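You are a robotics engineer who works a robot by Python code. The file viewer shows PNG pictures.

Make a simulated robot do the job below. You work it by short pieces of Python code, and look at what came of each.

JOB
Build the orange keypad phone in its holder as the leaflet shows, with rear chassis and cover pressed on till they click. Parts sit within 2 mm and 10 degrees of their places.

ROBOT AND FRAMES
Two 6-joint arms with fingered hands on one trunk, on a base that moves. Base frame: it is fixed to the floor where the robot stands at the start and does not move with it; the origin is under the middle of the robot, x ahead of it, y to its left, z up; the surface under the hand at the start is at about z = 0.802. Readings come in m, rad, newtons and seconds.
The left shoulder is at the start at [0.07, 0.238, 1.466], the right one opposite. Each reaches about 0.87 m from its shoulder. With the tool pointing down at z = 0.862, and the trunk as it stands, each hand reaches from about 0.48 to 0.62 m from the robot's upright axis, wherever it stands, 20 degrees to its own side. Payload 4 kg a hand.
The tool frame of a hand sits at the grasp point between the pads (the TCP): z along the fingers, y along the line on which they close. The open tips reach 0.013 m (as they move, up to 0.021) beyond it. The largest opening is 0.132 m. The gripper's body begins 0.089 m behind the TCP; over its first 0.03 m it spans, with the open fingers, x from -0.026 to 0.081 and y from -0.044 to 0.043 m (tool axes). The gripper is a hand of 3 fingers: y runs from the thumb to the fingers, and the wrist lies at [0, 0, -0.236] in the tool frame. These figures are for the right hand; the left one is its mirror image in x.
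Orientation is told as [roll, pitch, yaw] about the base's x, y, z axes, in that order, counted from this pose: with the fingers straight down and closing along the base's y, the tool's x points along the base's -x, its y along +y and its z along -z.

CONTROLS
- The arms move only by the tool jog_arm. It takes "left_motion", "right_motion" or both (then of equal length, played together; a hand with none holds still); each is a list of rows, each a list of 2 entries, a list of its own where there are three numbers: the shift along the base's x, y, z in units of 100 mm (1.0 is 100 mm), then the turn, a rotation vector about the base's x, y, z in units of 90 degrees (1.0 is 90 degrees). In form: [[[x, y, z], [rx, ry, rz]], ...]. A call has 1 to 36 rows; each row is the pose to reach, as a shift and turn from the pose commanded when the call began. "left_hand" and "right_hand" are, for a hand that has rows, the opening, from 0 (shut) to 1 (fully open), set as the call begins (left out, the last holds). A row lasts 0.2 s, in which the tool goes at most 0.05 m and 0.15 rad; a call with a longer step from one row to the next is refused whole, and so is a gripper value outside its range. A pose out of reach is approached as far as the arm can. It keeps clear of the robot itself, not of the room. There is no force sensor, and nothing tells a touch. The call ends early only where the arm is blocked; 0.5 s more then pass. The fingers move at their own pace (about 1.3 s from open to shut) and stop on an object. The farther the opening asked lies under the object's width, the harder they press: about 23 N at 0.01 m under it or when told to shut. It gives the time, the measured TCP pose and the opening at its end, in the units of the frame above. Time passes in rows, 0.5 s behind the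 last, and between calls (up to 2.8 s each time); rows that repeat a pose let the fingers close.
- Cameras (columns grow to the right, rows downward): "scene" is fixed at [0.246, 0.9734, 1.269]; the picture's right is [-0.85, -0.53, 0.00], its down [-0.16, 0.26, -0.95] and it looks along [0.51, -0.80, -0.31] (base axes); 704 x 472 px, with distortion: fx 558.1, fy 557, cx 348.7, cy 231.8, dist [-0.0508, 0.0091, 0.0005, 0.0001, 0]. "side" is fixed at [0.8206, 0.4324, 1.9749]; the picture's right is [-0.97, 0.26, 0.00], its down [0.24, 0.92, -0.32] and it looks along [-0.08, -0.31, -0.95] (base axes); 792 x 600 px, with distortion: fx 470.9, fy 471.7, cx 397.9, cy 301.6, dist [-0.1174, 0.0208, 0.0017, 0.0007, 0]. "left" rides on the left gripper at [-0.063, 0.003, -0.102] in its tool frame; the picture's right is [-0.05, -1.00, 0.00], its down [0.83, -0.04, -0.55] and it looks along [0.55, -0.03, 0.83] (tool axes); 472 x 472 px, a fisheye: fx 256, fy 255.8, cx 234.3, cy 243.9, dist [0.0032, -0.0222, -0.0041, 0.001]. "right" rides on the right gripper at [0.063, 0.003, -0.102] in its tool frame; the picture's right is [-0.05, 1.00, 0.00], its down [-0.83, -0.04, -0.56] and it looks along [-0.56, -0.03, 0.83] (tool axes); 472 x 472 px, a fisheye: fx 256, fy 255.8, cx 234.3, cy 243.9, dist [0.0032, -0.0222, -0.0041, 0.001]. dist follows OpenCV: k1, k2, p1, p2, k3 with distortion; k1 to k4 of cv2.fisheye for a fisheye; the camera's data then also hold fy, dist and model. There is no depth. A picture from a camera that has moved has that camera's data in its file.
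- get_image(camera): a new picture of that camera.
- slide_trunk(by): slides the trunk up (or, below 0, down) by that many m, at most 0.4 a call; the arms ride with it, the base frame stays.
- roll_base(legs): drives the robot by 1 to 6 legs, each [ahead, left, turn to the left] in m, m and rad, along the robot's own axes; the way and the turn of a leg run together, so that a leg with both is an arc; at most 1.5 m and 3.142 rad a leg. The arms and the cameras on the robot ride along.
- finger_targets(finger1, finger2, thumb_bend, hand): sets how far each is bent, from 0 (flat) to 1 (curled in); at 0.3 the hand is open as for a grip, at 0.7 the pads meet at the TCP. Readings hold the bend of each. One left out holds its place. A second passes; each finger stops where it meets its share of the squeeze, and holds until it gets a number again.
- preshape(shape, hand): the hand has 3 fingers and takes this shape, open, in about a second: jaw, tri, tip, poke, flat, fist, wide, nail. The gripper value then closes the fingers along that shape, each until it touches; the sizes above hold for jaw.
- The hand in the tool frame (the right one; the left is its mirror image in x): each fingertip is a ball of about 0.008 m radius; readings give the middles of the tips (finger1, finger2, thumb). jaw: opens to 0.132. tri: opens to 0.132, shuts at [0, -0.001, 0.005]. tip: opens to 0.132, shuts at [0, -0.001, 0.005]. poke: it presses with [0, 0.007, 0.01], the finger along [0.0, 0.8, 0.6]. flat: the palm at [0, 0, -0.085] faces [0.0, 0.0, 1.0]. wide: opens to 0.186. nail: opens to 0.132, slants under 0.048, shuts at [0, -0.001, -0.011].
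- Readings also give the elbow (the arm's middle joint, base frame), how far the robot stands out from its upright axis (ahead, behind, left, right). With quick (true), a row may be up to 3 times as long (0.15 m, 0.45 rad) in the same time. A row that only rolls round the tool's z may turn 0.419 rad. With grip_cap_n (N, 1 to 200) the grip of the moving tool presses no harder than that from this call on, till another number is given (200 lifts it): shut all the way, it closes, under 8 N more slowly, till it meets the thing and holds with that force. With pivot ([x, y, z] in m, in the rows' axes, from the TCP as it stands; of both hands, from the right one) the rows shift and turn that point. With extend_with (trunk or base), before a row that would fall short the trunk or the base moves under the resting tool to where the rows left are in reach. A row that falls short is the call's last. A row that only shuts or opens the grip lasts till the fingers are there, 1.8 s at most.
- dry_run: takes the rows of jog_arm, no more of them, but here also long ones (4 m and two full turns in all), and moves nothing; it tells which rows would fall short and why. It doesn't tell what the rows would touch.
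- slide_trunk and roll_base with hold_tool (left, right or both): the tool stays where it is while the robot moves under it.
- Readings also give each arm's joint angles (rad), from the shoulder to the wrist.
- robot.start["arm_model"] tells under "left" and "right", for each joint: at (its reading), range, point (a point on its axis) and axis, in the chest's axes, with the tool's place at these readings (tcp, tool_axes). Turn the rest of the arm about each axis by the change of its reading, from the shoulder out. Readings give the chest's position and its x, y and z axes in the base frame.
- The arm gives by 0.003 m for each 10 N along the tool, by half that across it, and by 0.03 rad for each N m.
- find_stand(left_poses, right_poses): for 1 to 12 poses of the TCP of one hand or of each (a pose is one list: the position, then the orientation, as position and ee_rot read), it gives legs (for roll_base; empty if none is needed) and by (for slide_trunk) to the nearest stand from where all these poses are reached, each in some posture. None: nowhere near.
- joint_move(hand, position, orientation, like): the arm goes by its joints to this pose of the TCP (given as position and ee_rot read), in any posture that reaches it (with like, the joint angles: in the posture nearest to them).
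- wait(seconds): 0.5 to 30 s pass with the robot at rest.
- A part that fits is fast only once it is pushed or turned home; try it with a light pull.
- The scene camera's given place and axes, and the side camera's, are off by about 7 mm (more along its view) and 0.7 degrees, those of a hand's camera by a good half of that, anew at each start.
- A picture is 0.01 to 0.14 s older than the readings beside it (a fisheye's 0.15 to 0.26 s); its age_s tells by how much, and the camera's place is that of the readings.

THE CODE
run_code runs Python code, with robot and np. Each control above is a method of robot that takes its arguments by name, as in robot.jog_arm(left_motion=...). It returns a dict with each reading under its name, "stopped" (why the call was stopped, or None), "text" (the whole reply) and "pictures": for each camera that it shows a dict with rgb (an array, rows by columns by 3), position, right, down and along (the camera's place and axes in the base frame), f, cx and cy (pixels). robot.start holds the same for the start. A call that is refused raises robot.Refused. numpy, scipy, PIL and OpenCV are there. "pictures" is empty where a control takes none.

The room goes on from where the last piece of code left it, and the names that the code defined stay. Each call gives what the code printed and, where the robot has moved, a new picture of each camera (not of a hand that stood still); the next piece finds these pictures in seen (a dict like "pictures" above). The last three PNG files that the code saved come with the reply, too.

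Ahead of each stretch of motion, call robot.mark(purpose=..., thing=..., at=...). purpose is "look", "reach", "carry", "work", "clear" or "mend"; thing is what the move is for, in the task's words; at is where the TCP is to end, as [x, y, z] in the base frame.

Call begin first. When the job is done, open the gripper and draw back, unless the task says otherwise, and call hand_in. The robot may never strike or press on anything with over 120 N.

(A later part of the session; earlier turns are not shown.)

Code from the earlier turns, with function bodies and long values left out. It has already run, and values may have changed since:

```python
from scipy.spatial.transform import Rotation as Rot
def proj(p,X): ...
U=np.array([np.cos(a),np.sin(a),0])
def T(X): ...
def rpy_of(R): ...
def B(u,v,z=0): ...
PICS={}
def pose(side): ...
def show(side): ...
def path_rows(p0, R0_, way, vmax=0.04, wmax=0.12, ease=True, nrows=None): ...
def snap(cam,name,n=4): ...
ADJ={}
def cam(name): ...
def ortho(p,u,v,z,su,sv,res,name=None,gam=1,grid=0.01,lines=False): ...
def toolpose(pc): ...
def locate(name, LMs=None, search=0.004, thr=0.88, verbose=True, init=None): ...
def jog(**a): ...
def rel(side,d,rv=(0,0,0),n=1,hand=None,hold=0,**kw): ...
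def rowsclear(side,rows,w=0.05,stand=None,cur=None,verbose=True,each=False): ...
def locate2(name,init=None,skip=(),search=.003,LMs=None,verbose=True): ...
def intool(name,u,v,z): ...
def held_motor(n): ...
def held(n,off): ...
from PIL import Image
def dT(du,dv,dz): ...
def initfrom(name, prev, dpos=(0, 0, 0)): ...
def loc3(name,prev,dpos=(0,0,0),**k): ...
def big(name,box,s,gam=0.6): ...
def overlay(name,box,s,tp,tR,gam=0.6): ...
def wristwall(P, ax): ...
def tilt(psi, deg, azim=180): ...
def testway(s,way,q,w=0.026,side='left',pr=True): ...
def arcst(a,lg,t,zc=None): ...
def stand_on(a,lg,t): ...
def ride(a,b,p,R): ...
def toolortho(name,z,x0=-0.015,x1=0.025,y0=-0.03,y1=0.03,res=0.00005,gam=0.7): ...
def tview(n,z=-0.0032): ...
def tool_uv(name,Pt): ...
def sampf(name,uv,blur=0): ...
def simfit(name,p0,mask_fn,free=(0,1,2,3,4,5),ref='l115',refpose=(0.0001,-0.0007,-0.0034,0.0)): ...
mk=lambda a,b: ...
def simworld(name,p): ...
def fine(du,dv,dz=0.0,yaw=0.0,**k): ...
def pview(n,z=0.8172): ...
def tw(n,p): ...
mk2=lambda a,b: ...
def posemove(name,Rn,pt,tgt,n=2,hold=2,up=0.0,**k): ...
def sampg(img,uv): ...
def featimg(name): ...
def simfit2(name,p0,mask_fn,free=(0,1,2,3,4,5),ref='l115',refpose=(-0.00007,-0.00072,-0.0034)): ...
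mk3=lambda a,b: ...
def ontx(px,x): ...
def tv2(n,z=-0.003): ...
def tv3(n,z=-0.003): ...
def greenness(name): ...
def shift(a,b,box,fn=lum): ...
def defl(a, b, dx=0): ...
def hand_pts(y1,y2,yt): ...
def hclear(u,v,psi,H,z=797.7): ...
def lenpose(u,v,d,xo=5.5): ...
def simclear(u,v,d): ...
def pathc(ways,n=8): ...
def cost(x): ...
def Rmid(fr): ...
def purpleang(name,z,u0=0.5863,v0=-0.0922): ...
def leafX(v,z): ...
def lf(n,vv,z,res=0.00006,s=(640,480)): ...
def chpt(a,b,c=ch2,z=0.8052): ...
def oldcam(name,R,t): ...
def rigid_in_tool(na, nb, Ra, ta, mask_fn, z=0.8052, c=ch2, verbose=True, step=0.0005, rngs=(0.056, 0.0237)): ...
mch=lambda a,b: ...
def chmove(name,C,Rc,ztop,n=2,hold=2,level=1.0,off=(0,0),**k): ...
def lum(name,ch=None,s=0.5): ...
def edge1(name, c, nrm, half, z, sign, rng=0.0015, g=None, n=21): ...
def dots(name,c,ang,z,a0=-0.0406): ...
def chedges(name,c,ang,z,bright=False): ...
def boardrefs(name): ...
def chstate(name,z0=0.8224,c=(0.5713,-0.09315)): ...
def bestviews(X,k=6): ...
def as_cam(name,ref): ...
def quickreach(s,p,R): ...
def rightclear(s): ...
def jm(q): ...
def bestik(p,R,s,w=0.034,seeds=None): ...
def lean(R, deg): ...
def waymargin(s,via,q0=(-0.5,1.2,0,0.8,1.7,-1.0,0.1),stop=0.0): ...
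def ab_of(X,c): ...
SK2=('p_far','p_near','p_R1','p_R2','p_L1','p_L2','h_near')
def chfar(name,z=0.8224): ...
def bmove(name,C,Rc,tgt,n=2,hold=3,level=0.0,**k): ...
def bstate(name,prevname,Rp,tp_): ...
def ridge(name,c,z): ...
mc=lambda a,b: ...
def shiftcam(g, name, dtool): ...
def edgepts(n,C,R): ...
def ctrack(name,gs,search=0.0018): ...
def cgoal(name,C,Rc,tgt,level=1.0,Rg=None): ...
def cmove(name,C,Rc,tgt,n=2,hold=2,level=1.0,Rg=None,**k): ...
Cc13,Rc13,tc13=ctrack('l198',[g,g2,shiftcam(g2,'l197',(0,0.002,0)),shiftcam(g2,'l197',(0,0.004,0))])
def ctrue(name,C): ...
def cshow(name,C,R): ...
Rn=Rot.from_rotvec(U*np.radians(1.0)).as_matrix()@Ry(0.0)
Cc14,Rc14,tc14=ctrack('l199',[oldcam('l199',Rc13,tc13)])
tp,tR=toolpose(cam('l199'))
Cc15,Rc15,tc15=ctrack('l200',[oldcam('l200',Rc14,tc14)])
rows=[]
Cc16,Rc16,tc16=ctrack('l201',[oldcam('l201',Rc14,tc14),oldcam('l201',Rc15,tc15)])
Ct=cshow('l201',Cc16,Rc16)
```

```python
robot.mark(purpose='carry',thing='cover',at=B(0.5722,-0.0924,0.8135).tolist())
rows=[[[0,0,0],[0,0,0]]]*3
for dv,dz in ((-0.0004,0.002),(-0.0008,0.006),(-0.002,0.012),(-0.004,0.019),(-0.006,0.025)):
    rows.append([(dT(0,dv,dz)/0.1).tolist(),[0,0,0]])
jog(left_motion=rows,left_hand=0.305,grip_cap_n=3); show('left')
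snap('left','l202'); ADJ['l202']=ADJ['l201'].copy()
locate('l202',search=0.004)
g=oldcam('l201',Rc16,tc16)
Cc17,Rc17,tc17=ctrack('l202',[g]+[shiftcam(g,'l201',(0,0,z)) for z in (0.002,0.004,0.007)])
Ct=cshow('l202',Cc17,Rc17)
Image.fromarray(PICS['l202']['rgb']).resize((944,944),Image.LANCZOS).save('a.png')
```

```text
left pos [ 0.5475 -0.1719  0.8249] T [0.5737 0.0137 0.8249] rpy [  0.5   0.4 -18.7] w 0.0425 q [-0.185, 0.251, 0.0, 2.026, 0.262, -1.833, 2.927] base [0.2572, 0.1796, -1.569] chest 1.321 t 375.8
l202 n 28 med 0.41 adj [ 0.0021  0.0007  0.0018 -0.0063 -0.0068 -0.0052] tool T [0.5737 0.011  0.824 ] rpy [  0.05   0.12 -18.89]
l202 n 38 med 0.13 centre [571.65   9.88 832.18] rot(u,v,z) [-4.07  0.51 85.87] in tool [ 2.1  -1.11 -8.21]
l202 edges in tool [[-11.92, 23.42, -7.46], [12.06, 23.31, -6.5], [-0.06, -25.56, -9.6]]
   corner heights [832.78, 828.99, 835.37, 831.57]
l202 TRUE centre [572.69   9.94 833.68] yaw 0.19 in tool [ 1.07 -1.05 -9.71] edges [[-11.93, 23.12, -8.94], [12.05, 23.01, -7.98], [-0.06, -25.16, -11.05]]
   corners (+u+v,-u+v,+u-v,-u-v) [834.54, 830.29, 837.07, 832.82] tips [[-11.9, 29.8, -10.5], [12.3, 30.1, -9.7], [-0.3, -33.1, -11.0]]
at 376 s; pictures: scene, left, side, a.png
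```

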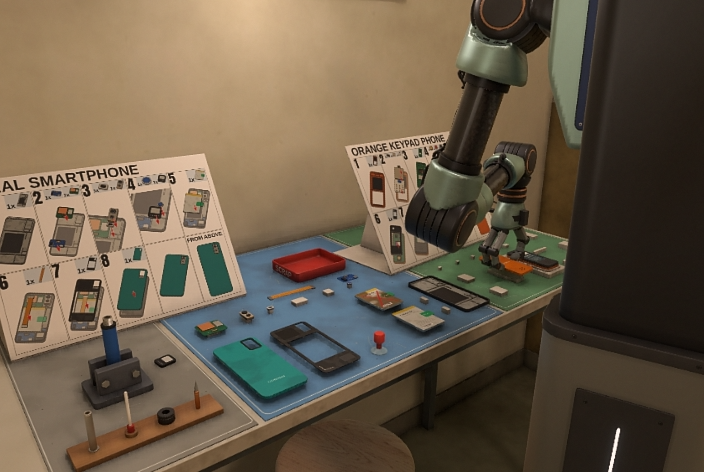

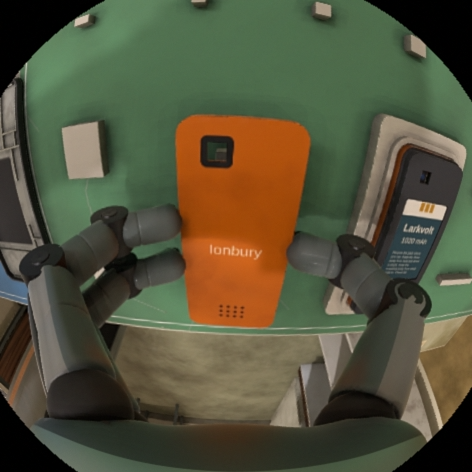

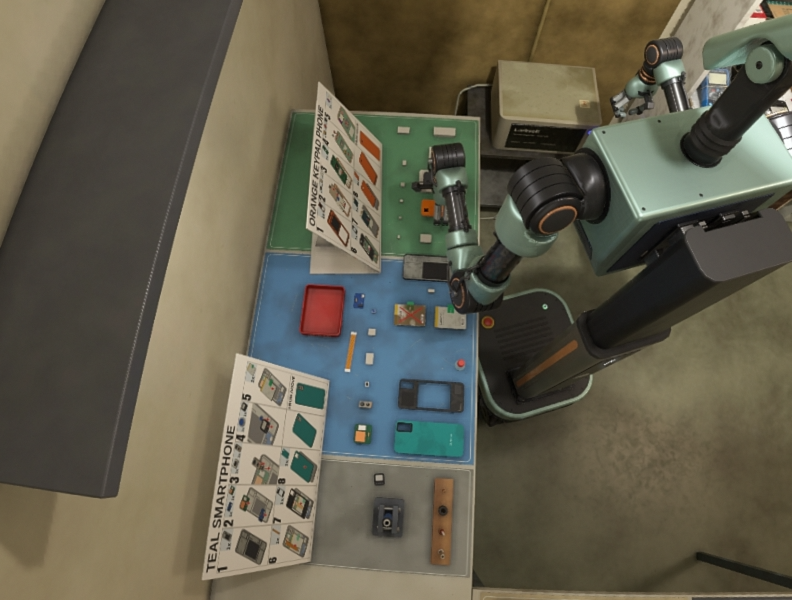

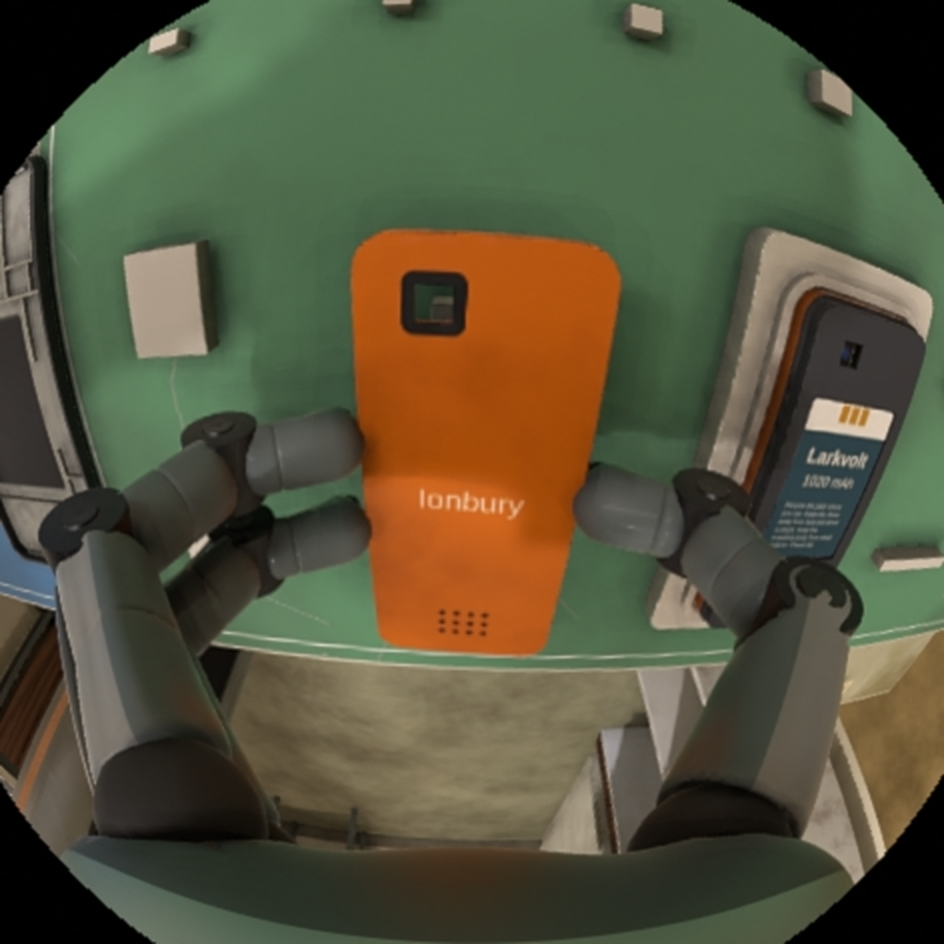

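```python
pg,Rg_=cgoal('l202',Ct,Rc17,B(0.5715,-0.0932,0.8300))
p,R=pose('left')
w1=p+(pg-p)*0.4; w1[2]=p[2]+0.003
w2=pg.copy()+dT(0,0.002,0); w2[2]=p[2]+0.002
Rm=Rot.from_rotvec(Rot.from_matrix(Rg_@R.T).as_rotvec()*0.5).as_matrix()@R
rows=path_rows(p,R,[(w1,Rm),(w2,Rg_)],vmax=0.028,wmax=0.12)
rows+=[[((pg-p)/0.1).tolist(),rows[-1][1]]]*2
print(len(rows),[ (T(p+np.array(r[0])*.1)*1e3).round(1).tolist() for r in rows],np.degrees(rpy_of(Rg_)))
out=rowsclear('left',rows,w=0.045)
assert max(o[2] for o in out)<5e-4 and max(o[1][6] for o in out)<2.98
jog(left_motion=rows); show('left')
snap('left','l203'); ADJ['l203']=ADJ['l202'].copy()
locate('l203',search=0.004)
locate2('l203',skip=SK2)
g=oldcam('l202',Rc17,tc17)
Cc18,Rc18,tc18=ctrack('l203',[g]+[shiftcam(g,'l202',(0,0,z)) for z in (0.002,0.004,0.006)])
Ct=cshow('l203',Cc18,Rc18)
Image.fromarray(PICS['l203']['rgb']).resize((944,944),Image.LANCZOS).save('a.png')
```

```text
8 [[573.5, 1.7, 826.2], [573.2, -20.1, 827.8], [572.8, -42.0, 827.9], [572.5, -63.9, 827.7], [572.3, -79.2, 827.2], [572.1, -86.9, 826.9], [572.1, -88.9, 821.3], [572.1, -88.9, 821.3]] [  3.4826   2.5795 -18.8851]
left 8 rows; min clear (d,sphere,row) {} ikerr 0.0 q6 min -1.91 q2 0.07 0.22 elbow min 1.64 q7 2.82 2.9
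left pos [ 0.5112 -0.2715  0.8214] T [ 0.5714 -0.0923  0.8214] rpy [  3.2   2.3 -19.1] w 0.0424 q [0.168, 0.059, 0.0, 1.653, 0.082, -1.885, 2.817] base [0.2572, 0.1796, -1.569] chest 1.321 t 377.6
l203 n 15 med 0.47 adj [ 0.0022  0.0018  0.0001 -0.0078  0.0035  0.0004] tool T [ 0.5711 -0.0942  0.8231] rpy [  3.45   1.92 -19.34]
h_far -0.07  h_L1 0.06  h_L2 -0.10  h_R1 0.12  h_R2 -0.09  
 l203 pts 17 adj [ 0.0017  0.0011  0.0001 -0.0027  0.0008 -0.0008] tool T [571.11 -94.04 823.09] rp [3.27 2.2 ] psi -0.49
l203 n 38 med 0.11 centre [569.3  -95.53 830.93] rot(u,v,z) [-0.19 -0.16 85.43] in tool [ 2.09 -1.05 -7.84]
l203 edges in tool [[-11.92, 23.48, -7.02], [12.06, 23.36, -6.01], [-0.06, -25.5, -9.34]]
   corner heights [831.11, 830.72, 831.14, 830.74]
l203 TRUE centre [570.39 -95.57 832.4 ] yaw -0.34 in tool [ 1.06 -1.   -9.35] edges [[-11.92, 23.18, -8.51], [12.05, 23.06, -7.49], [-0.06, -25.1, -10.78]]
   corners (+u+v,-u+v,+u-v,-u-v) [832.61, 832.16, 832.63, 832.19] tips [[-11.9, 29.8, -10.5], [12.3, 30.1, -9.7], [-0.3, -33.1, -11.0]]
at 378 s; pictures: scene, left, side, a.png
```

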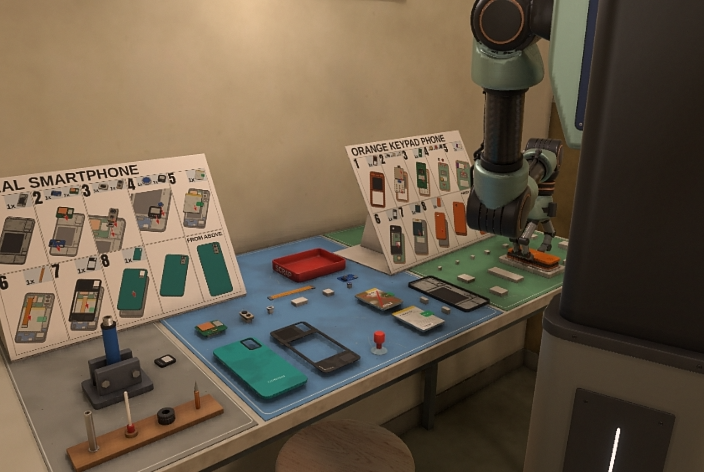

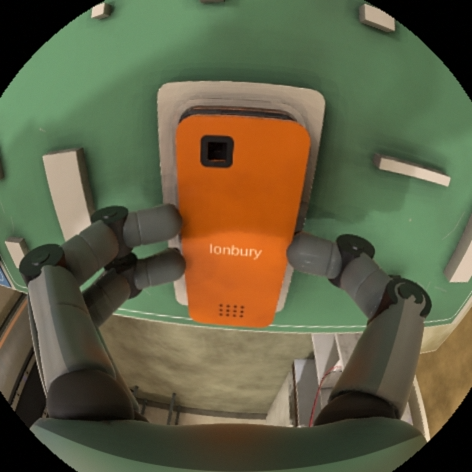

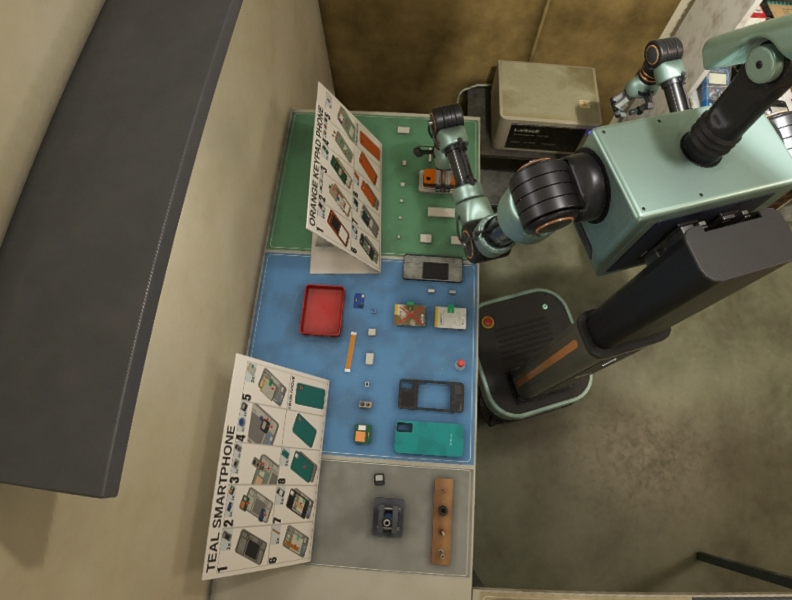

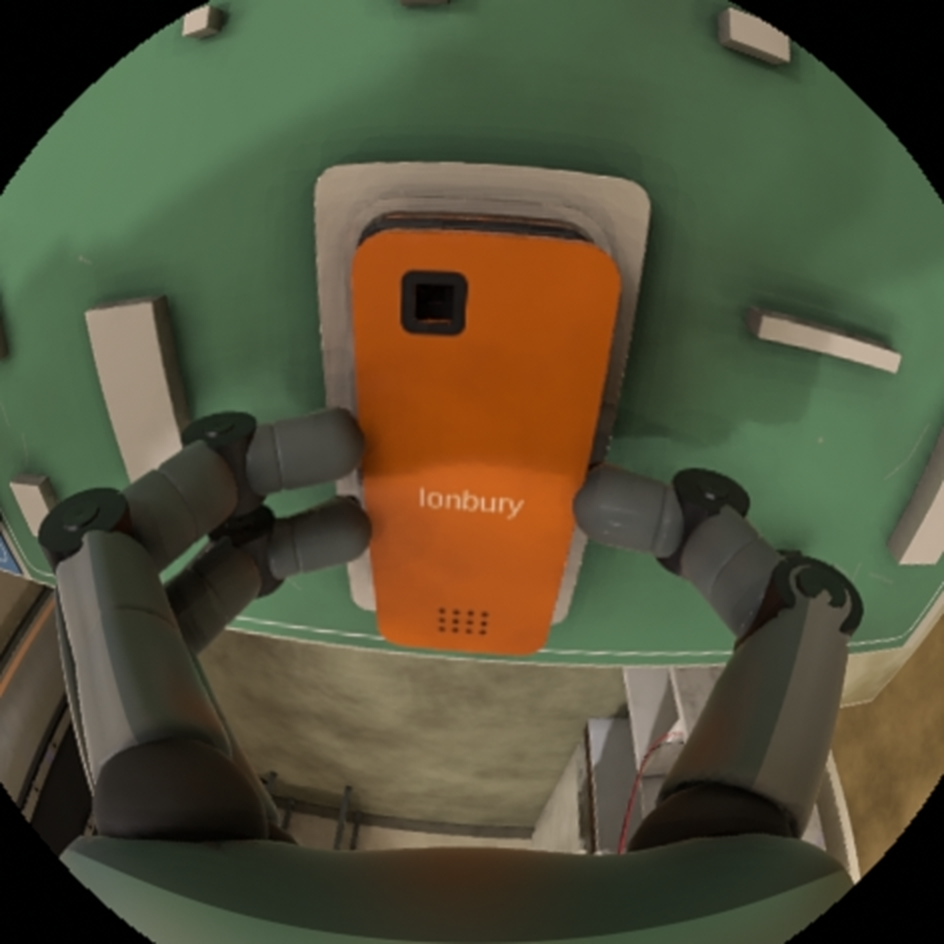

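```python
def covfeat(name,c,z):
    R={}; g=lum(name,(1,0,0)); u0,v0=c
    R['dots']=((dots(name,(u0-0.0012,v0),0.0,z).mean(0)-c)*1e3).round(2).tolist()
    R['wfar']=round((0.0488+edge1(name,(u0+0.0488,v0+0.009),(1,0),0.003,z,+1,g=g))*1e3,2); R['wnear']=round((0.0368+edge1(name,(u0+0.0368,v0+0.009),(1,0),0.003,z,-1,g=g))*1e3,2)
    R['wL']=round((0.015+edge1(name,(u0+0.043,v0+0.015),(0,1),0.003,z,+1,g=g))*1e3,2); R['wR']=round((0.003+edge1(name,(u0+0.043,v0+0.003),(0,1),0.003,z,-1,g=g))*1e3,2)
    return R
for n,c,z in (('l198',(0.57222,0.01599),0.8091),('l199',(0.57215,0.01591),0.80908),('l203',(0.57039,-0.09557),0.8324)):
    print(n,covfeat(n,np.array(c),z),ridge(n,(c[0],c[1],0.0),z))
o1=ortho(cam('l203'),0.622,-0.093,0.8224,0.04,0.07,0.00007,None,grid=0.005,gam=0.6)
o2=ortho(cam('l183'),0.622,-0.093,0.8224,0.04,0.07,0.00007,None,grid=0.005,gam=0.6)
Image.fromarray(np.vstack([o1,o2])).save('a.png')
```

```text
l198 {'dots': [-42.52, 0.03], 'wfar': np.float64(48.79), 'wnear': np.float64(36.6), 'wL': np.float64(14.93), 'wR': np.float64(2.93)} {'f': 56.04, 'b': -56.38, 'L1': 24.09, 'R1': -24.16, 'L2': 24.1, 'R2': -24.09}
l199 {'dots': [-42.48, 0.06], 'wfar': np.float64(48.82), 'wnear': np.float64(36.65), 'wL': np.float64(14.83), 'wR': np.float64(2.93)} {'f': 56.03, 'b': -56.31, 'L1': 24.05, 'R1': -24.22, 'L2': 24.17, 'R2': -24.07}
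l203 {'dots': [-42.4, 0.3], 'wfar': np.float64(48.85), 'wnear': np.float64(36.66), 'wL': np.float64(14.65), 'wR': np.float64(2.78)} {'f': 56.19, 'b': -56.09, 'L1': 23.79, 'R1': -24.33, 'L2': 24.18, 'R2': -23.67}
at 378 s; pictures: a.png
```

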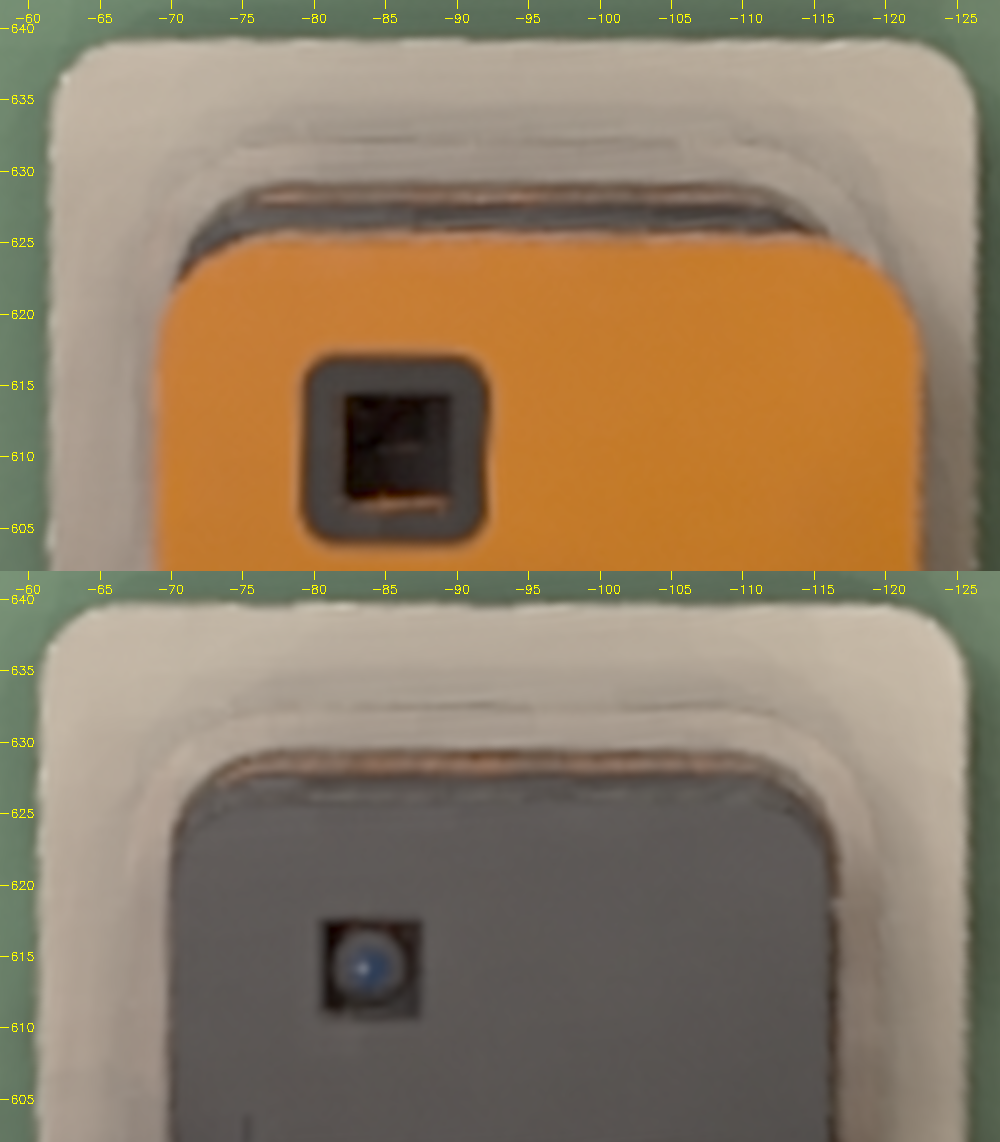

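```python
def cstep(name,prev,Rp,tp_,extra=(),dz=(0.001,)):
    snap('left',name); ADJ[name]=ADJ[prev].copy()
    locate(name,search=0.003,verbose=False); locate2(name,skip=SK2)
    g=oldcam(prev,Rp,tp_)
    import io,contextlib; buf=io.StringIO()
    with contextlib.redirect_stdout(buf): out=ctrack(name,[g]+[shiftcam(g,prev,(0,0,z)) for z in dz]+list(extra))
    print(buf.getvalue().split('\n')[0]); C=cshow(name,out[0],out[1])
    Image.fromarray(PICS[name]['rgb']).resize((944,944),Image.LANCZOS).save('a.png')
    return C,out[1],out[2]
cmove('l203',Ct,Rc18,B(0.5714,-0.0931,0.8280),n=2,hold=2)
Ct,Rc19,tc19=cstep('l204','l203',Rc18,tc18)
```

```text
shift [ 0.97  2.47 -4.4 ] turn [0.03 0.23 0.24]
left pos [ 0.5135 -0.2689  0.8169] T [ 0.5728 -0.0891  0.8169] rpy [  3.4   2.6 -19. ] w 0.0456 q [0.157, 0.068, 0.0, 1.649, 0.093, -1.874, 2.822] base [0.2572, 0.1795, -1.569] chest 1.321 t 378.6
h_far -0.05  h_L1 0.03  h_L2 -0.09  h_R1 0.16  h_R2 -0.09  
 l204 pts 17 adj [ 0.0029  0.      0.0015 -0.0048 -0.0004 -0.0033] tool T [572.42 -90.95 816.42] rp [3.44 2.24] psi -0.24
l204 n 38 med 0.12 centre [570.67 -92.59 824.01] rot(u,v,z) [-0.51 -0.19 85.83] in tool [ 2.04 -1.2  -7.6 ]
l204 TRUE centre [571.76 -92.63 825.48] yaw 0.06 in tool [ 1.01 -1.14 -9.11] edges [[-11.86, 23.07, -8.17], [12.11, 22.87, -7.05], [-0.12, -25.23, -10.7]]
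   corners (+u+v,-u+v,+u-v,-u-v) [825.82, 824.95, 826.01, 825.14] tips [[-11.9, 29.8, -10.5], [11.7, 28.8, -10.1], [-0.3, -33.1, -11.0]]
at 379 s; pictures: scene, left, side, a.png
```

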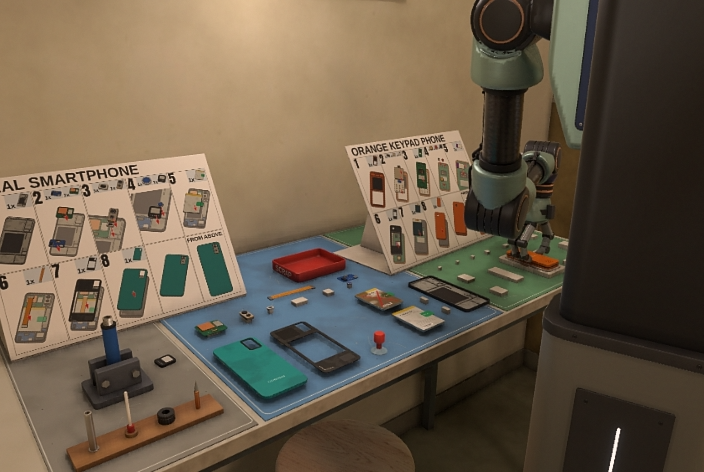

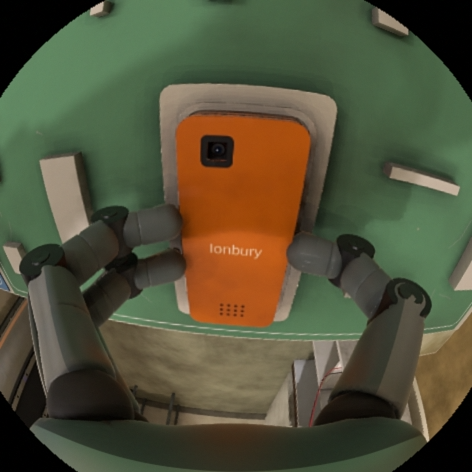

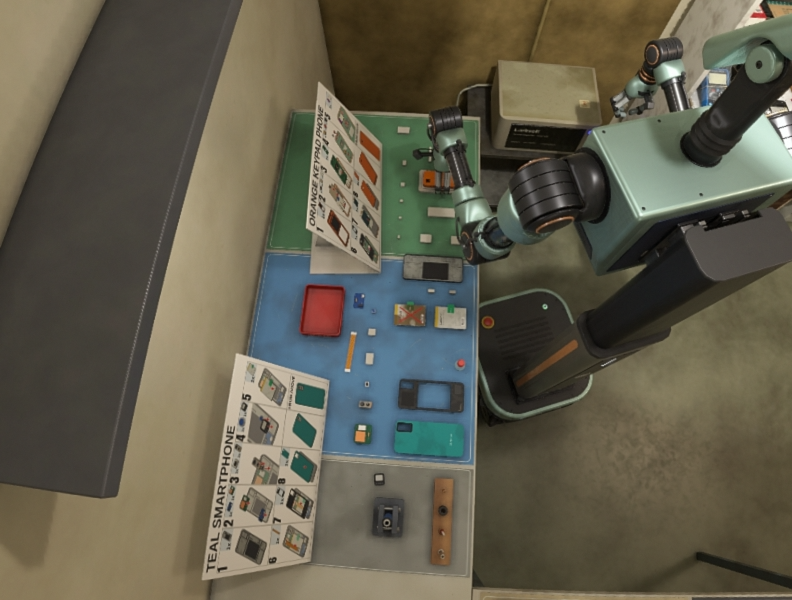

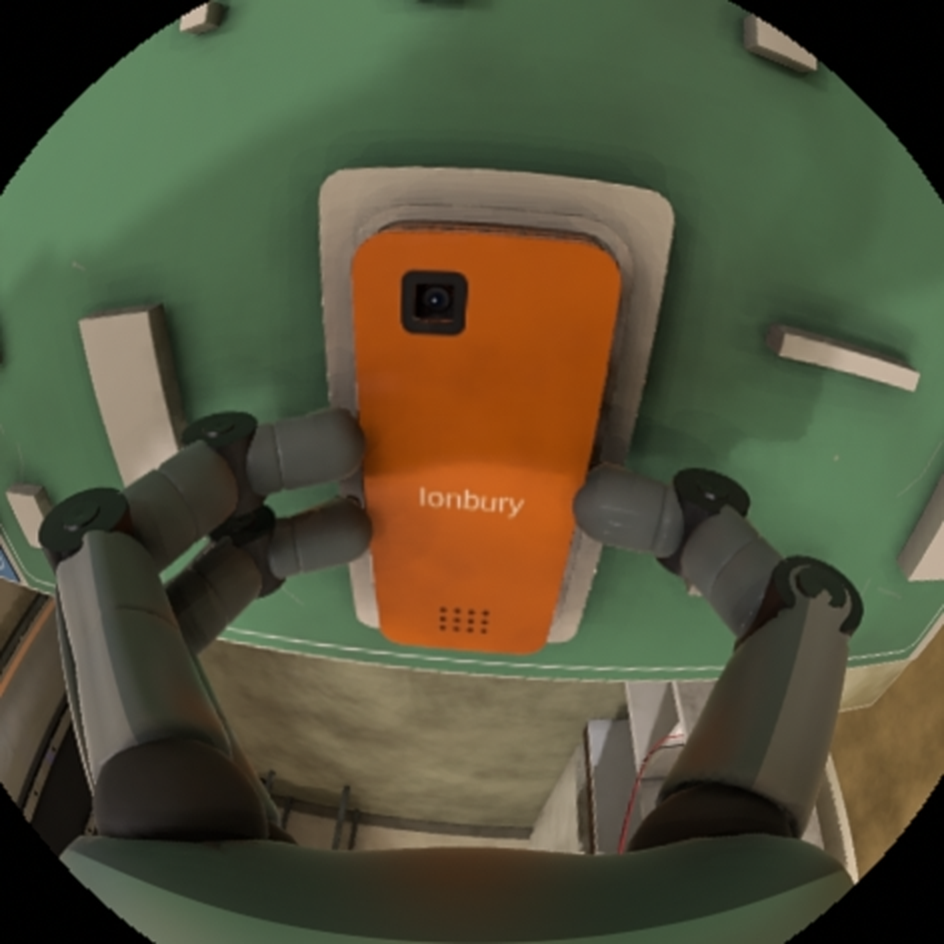

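```python
cmove('l204',Ct,Rc19,B(0.5714,-0.0931,0.8232),n=2,hold=2)
Ct,Rc20,tc20=cstep('l205','l204',Rc19,tc19,dz=(0.001,-0.001))
```

```text
shift [-0.42 -0.43 -2.28] turn [ 0.22  0.45 -0.16]
left pos [ 0.5143 -0.2699  0.8171] T [ 0.5738 -0.0898  0.8171] rpy [  3.8   2.8 -18.7] w 0.0456 q [0.162, 0.072, 0.0, 1.637, 0.099, -1.876, 2.822] base [0.2572, 0.1796, -1.569] chest 1.321 t 379.5
h_far -0.05  h_L1 0.02  h_L2 -0.13  h_R1 0.12  h_R2 -0.05  
 l205 pts 17 adj [ 0.0039  0.      0.0028 -0.0065  0.0007 -0.003 ] tool T [572.69 -90.78 815.54] rp [3.84 2.57] psi -0.19
l205 n 38 med 0.16 centre [570.7  -92.63 823.73] rot(u,v,z) [-0.19 -0.07 85.9 ] in tool [ 2.35 -1.3  -8.2 ]
l205 TRUE centre [571.8  -92.67 825.19] yaw 0.13 in tool [ 1.32 -1.25 -9.7 ] edges [[-11.85, 22.96, -8.67], [12.12, 22.75, -7.54], [-0.13, -25.33, -11.42]]
   corners (+u+v,-u+v,+u-v,-u-v) [825.3, 825.0, 825.38, 825.07] tips [[-11.9, 29.8, -10.5], [11.7, 28.8, -10.1], [-0.3, -33.1, -11.0]]
at 379 s; pictures: scene, side, a.png
```

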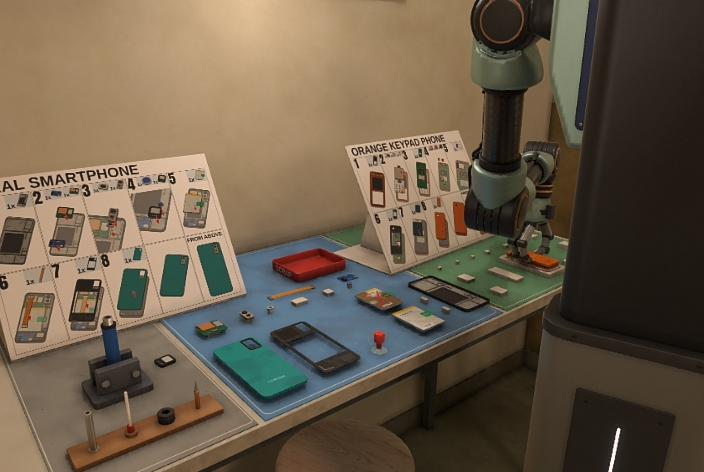

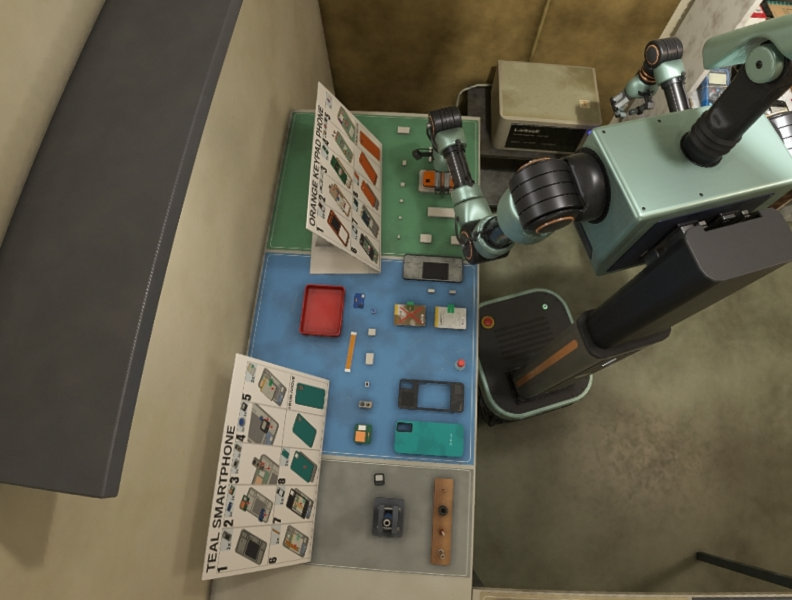

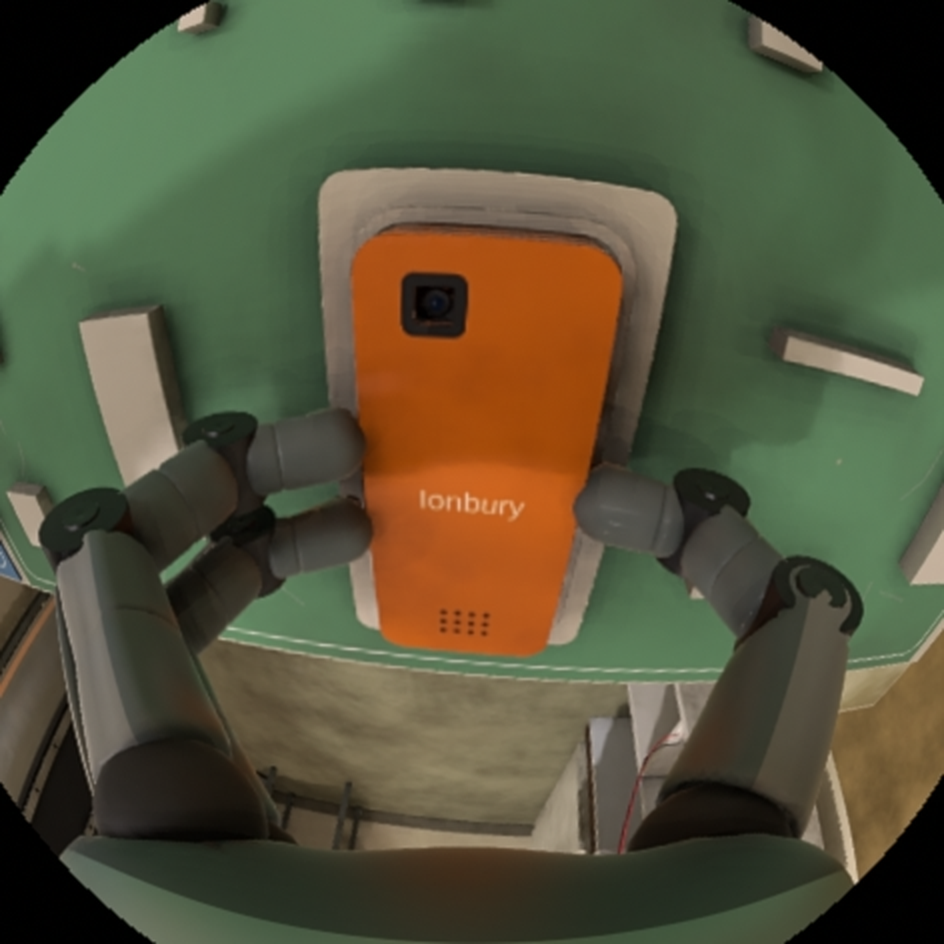

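```python
ims=[ortho(cam(n),0.619,-0.093,0.8224,0.028,0.064,0.00006,None,grid=0.005,gam=0.55) for n in('l183','l204','l205')]
Image.fromarray(np.vstack(ims)).save('a.png')
for n in('l183','l203','l204','l205'):
    print(n,(T(cam(n)['position'])*1e3).round(1),'housing far %.2f'%((0.6293+edge1(n,(0.6293,-0.093),(1,0),0.012,0.8224,+1,g=lum(n,(0,0,1)),rng=.001))*1e3))
print(ridge('l205',(0.5714,-0.0931,-0.1),0.8252))
s=snap('scene','sc205',6); s2=snap('side','s205',6)
x,y=proj(cam('sc205'),B(0.5714,-0.0931,0.822)); im=Image.fromarray(s['rgb']).crop((int(x-50),int(y-35),int(x+50),int(y+25))).resize((1000,600),Image.LANCZOS); im.save('b.png')
```

```text
l183 [641.3 -91.6 924. ] housing far 629.56
l203 [637.3 -98.  922.7] housing far 629.27
l204 [638.7 -95.  916. ] housing far 629.46
l205 [639.5 -95.5 914.7] housing far 629.48
{'f': 56.32, 'b': -55.87, 'L1': 24.57, 'R1': -23.61, 'L2': 24.23, 'R2': -23.65}
at 379 s; pictures: a.png, b.png
```

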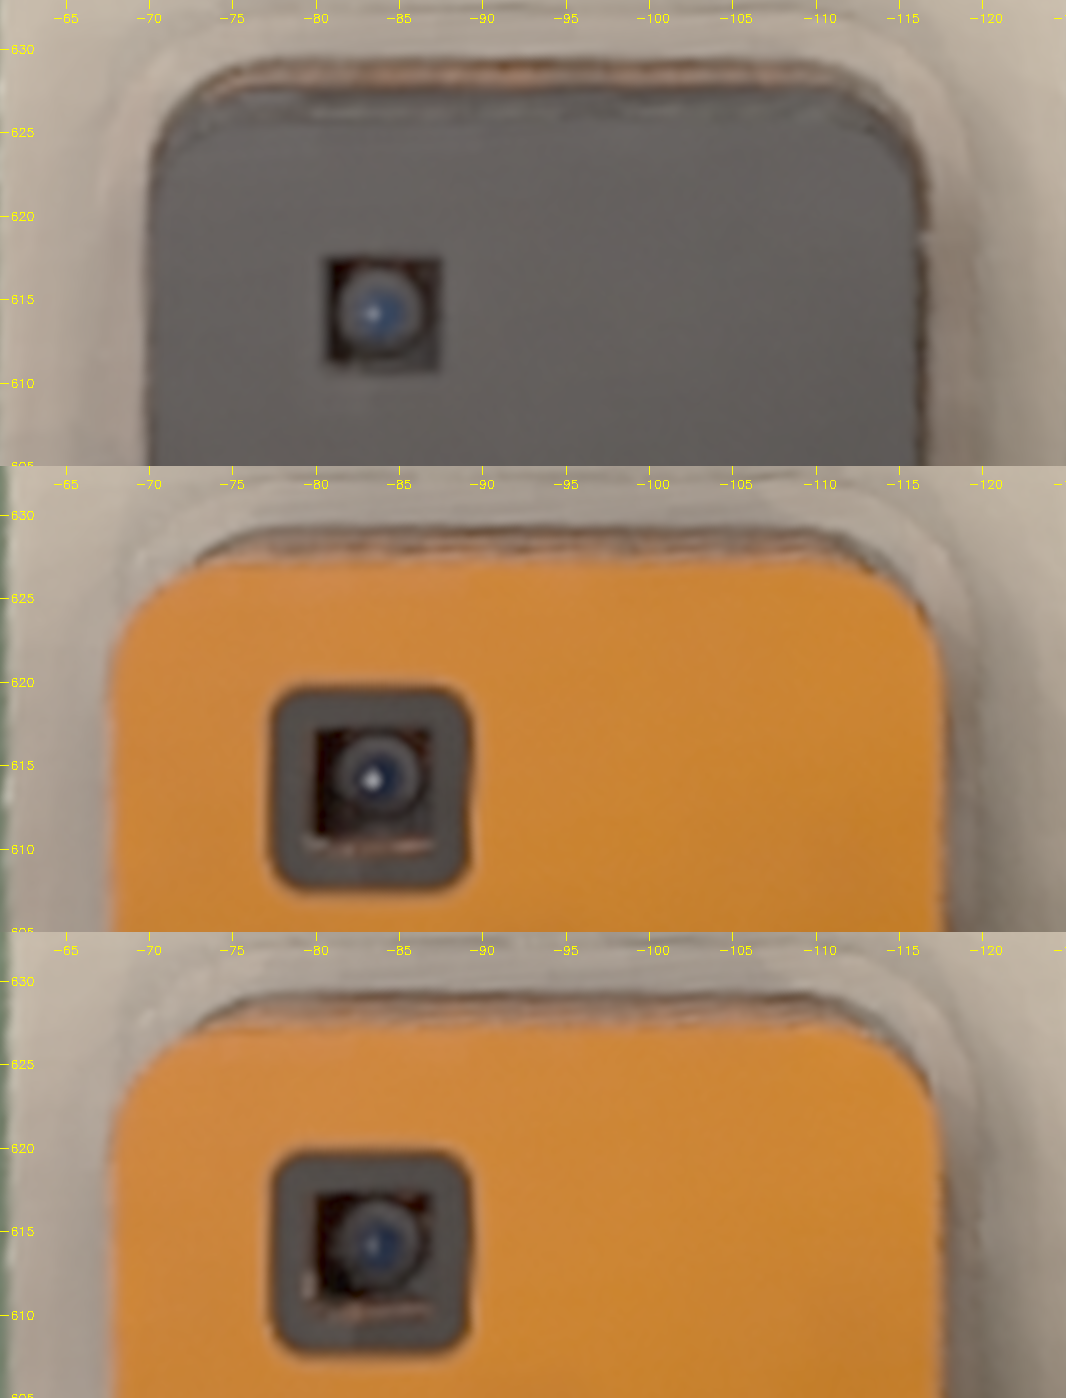

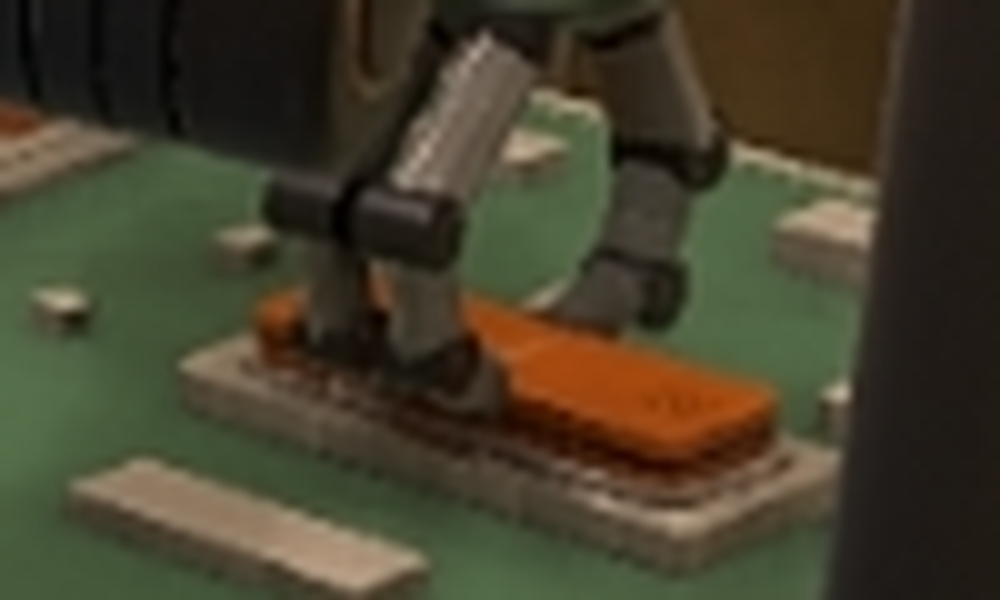

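```python
robot.mark(purpose='work',thing='cover',at=B(0.5724,-0.0913,0.8135).tolist())
rows=[]
for du,dv,dz in ((-0.0002,-0.0004,-0.0005),(-0.0004,-0.0007,-0.0015),(-0.0004,-0.0007,-0.0028),(-0.0004,-0.0007,-0.004),(-0.0004,-0.0007,-0.004),(-0.0004,-0.0007,-0.004)):
    rows.append([(dT(du,dv,dz)/0.1).tolist(),[0,0,0]])
jog(left_motion=rows,grip_cap_n=8); show('left')
Ct,Rc21,tc21=cstep('l206','l205',Rc20,tc20,dz=(0.001,-0.001,-0.002))
```

```text
left pos [ 0.5134 -0.2691  0.8135] T [ 0.5727 -0.0893  0.8135] rpy [  3.7   3.  -18.9] w 0.0432 q [0.164, 0.07, 0.0, 1.627, 0.099, -1.866, 2.82] base [0.2572, 0.1796, -1.569] chest 1.3217 t 380.8
h_far -0.05  h_L1 0.02  h_L2 -0.08  h_R1 0.11  h_R2 -0.08  
 l206 pts 17 adj [ 0.0038  0.0005  0.0017 -0.0045  0.0006 -0.0031] tool T [572.5  -91.58 812.8 ] rp [3.58 2.62] psi -0.26
l206 n 38 med 0.14 centre [570.58 -92.9  822.8 ] rot(u,v,z) [-0.35  0.16 85.9 ] in tool [ 2.37 -0.71 -9.97]
l206 TRUE centre [571.68 -92.95 824.23] yaw 0.13 in tool [  1.33  -0.66 -11.45] edges [[-11.82, 23.56, -10.42], [12.15, 23.33, -9.29], [-0.16, -24.74, -13.16]]
   corners (+u+v,-u+v,+u-v,-u-v) [824.19, 823.99, 824.47, 824.26] tips [[-11.5, 29.6, -10.5], [11.4, 28.8, -10.6], [0.0, -31.2, -13.1]]
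at 381 s; pictures: scene, side, a.png
```

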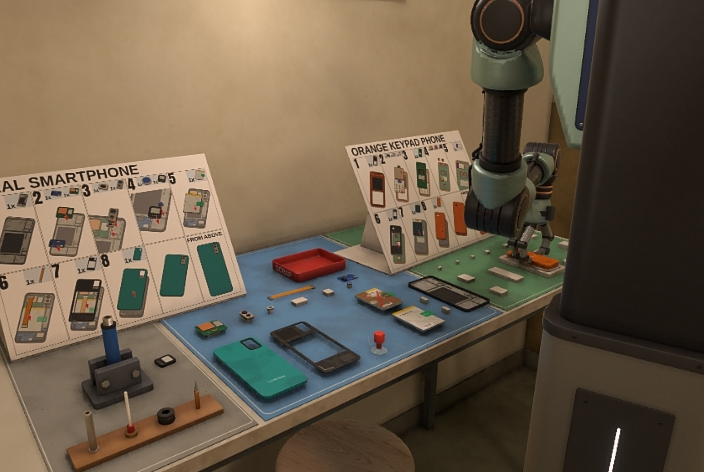

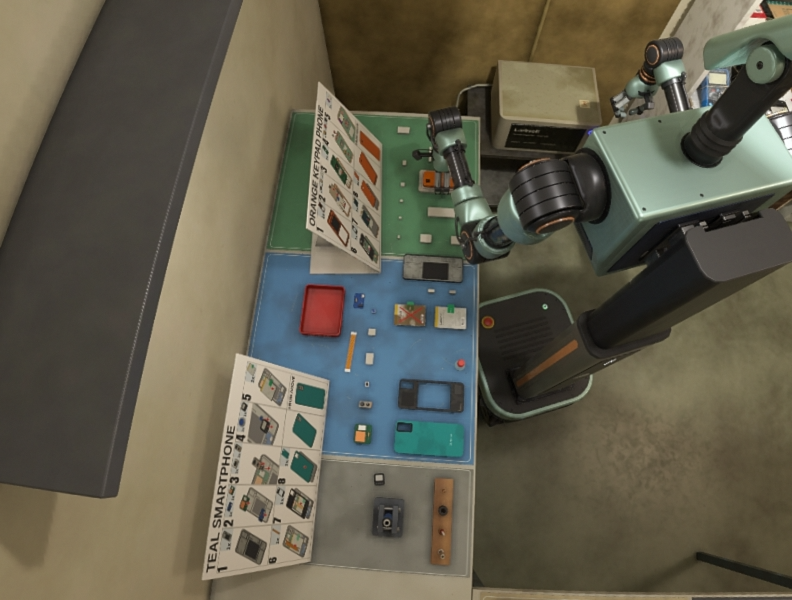

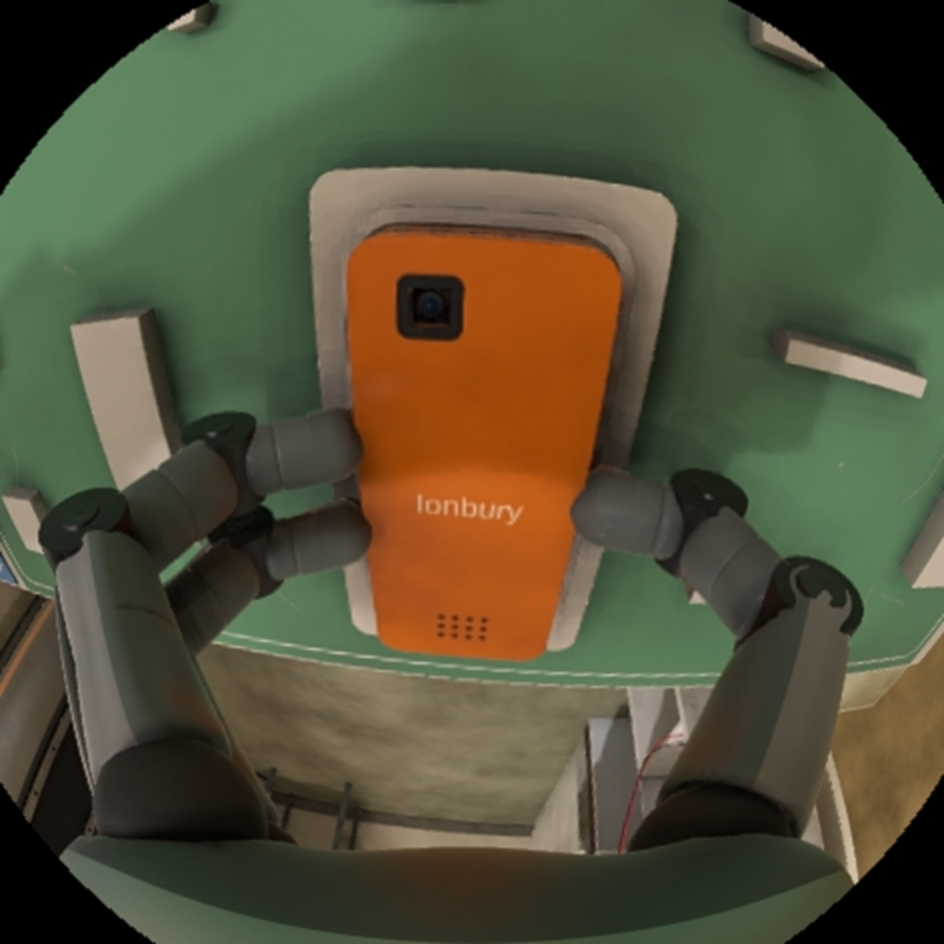

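```python
rel('left',(0,0,-0.0035),n=2,hold=2,grip_cap_n=12)
Ct,Rc22,tc22=cstep('l207','l206',Rc21,tc21,dz=(-0.001,-0.002,-0.003))
```

```text
left pos [ 0.5136 -0.2688  0.8127] T [ 0.5728 -0.0889  0.8127] rpy [  3.1   2.9 -18.9] w 0.0434 q [0.161, 0.073, 0.0, 1.628, 0.108, -1.854, 2.82] base [0.2572, 0.1796, -1.569] chest 1.3207 t 381.8
h_far -0.05  h_L1 0.04  h_L2 -0.10  h_R1 0.10  h_R2 -0.07  
 l207 pts 16 adj [ 0.0031 -0.      0.0026 -0.0075  0.0033 -0.0003] tool T [572.48 -91.66 812.06] rp [3.16 2.5 ] psi -0.3
l207 n 38 med 0.10 centre [570.6  -92.93 822.75] rot(u,v,z) [-0.28  0.15 85.86] in tool [  2.33  -0.69 -10.65]
l207 TRUE centre [571.7  -92.96 824.17] yaw 0.09 in tool [  1.3   -0.64 -12.12] edges [[-11.83, 23.59, -11.25], [12.15, 23.37, -10.18], [-0.16, -24.73, -13.63]]
   corners (+u+v,-u+v,+u-v,-u-v) [824.12, 823.99, 824.35, 824.22] tips [[-12.0, 30.4, -11.0], [12.3, 29.3, -11.6], [0.0, -31.2, -13.1]]
at 382 s; pictures: scene, side, a.png
```

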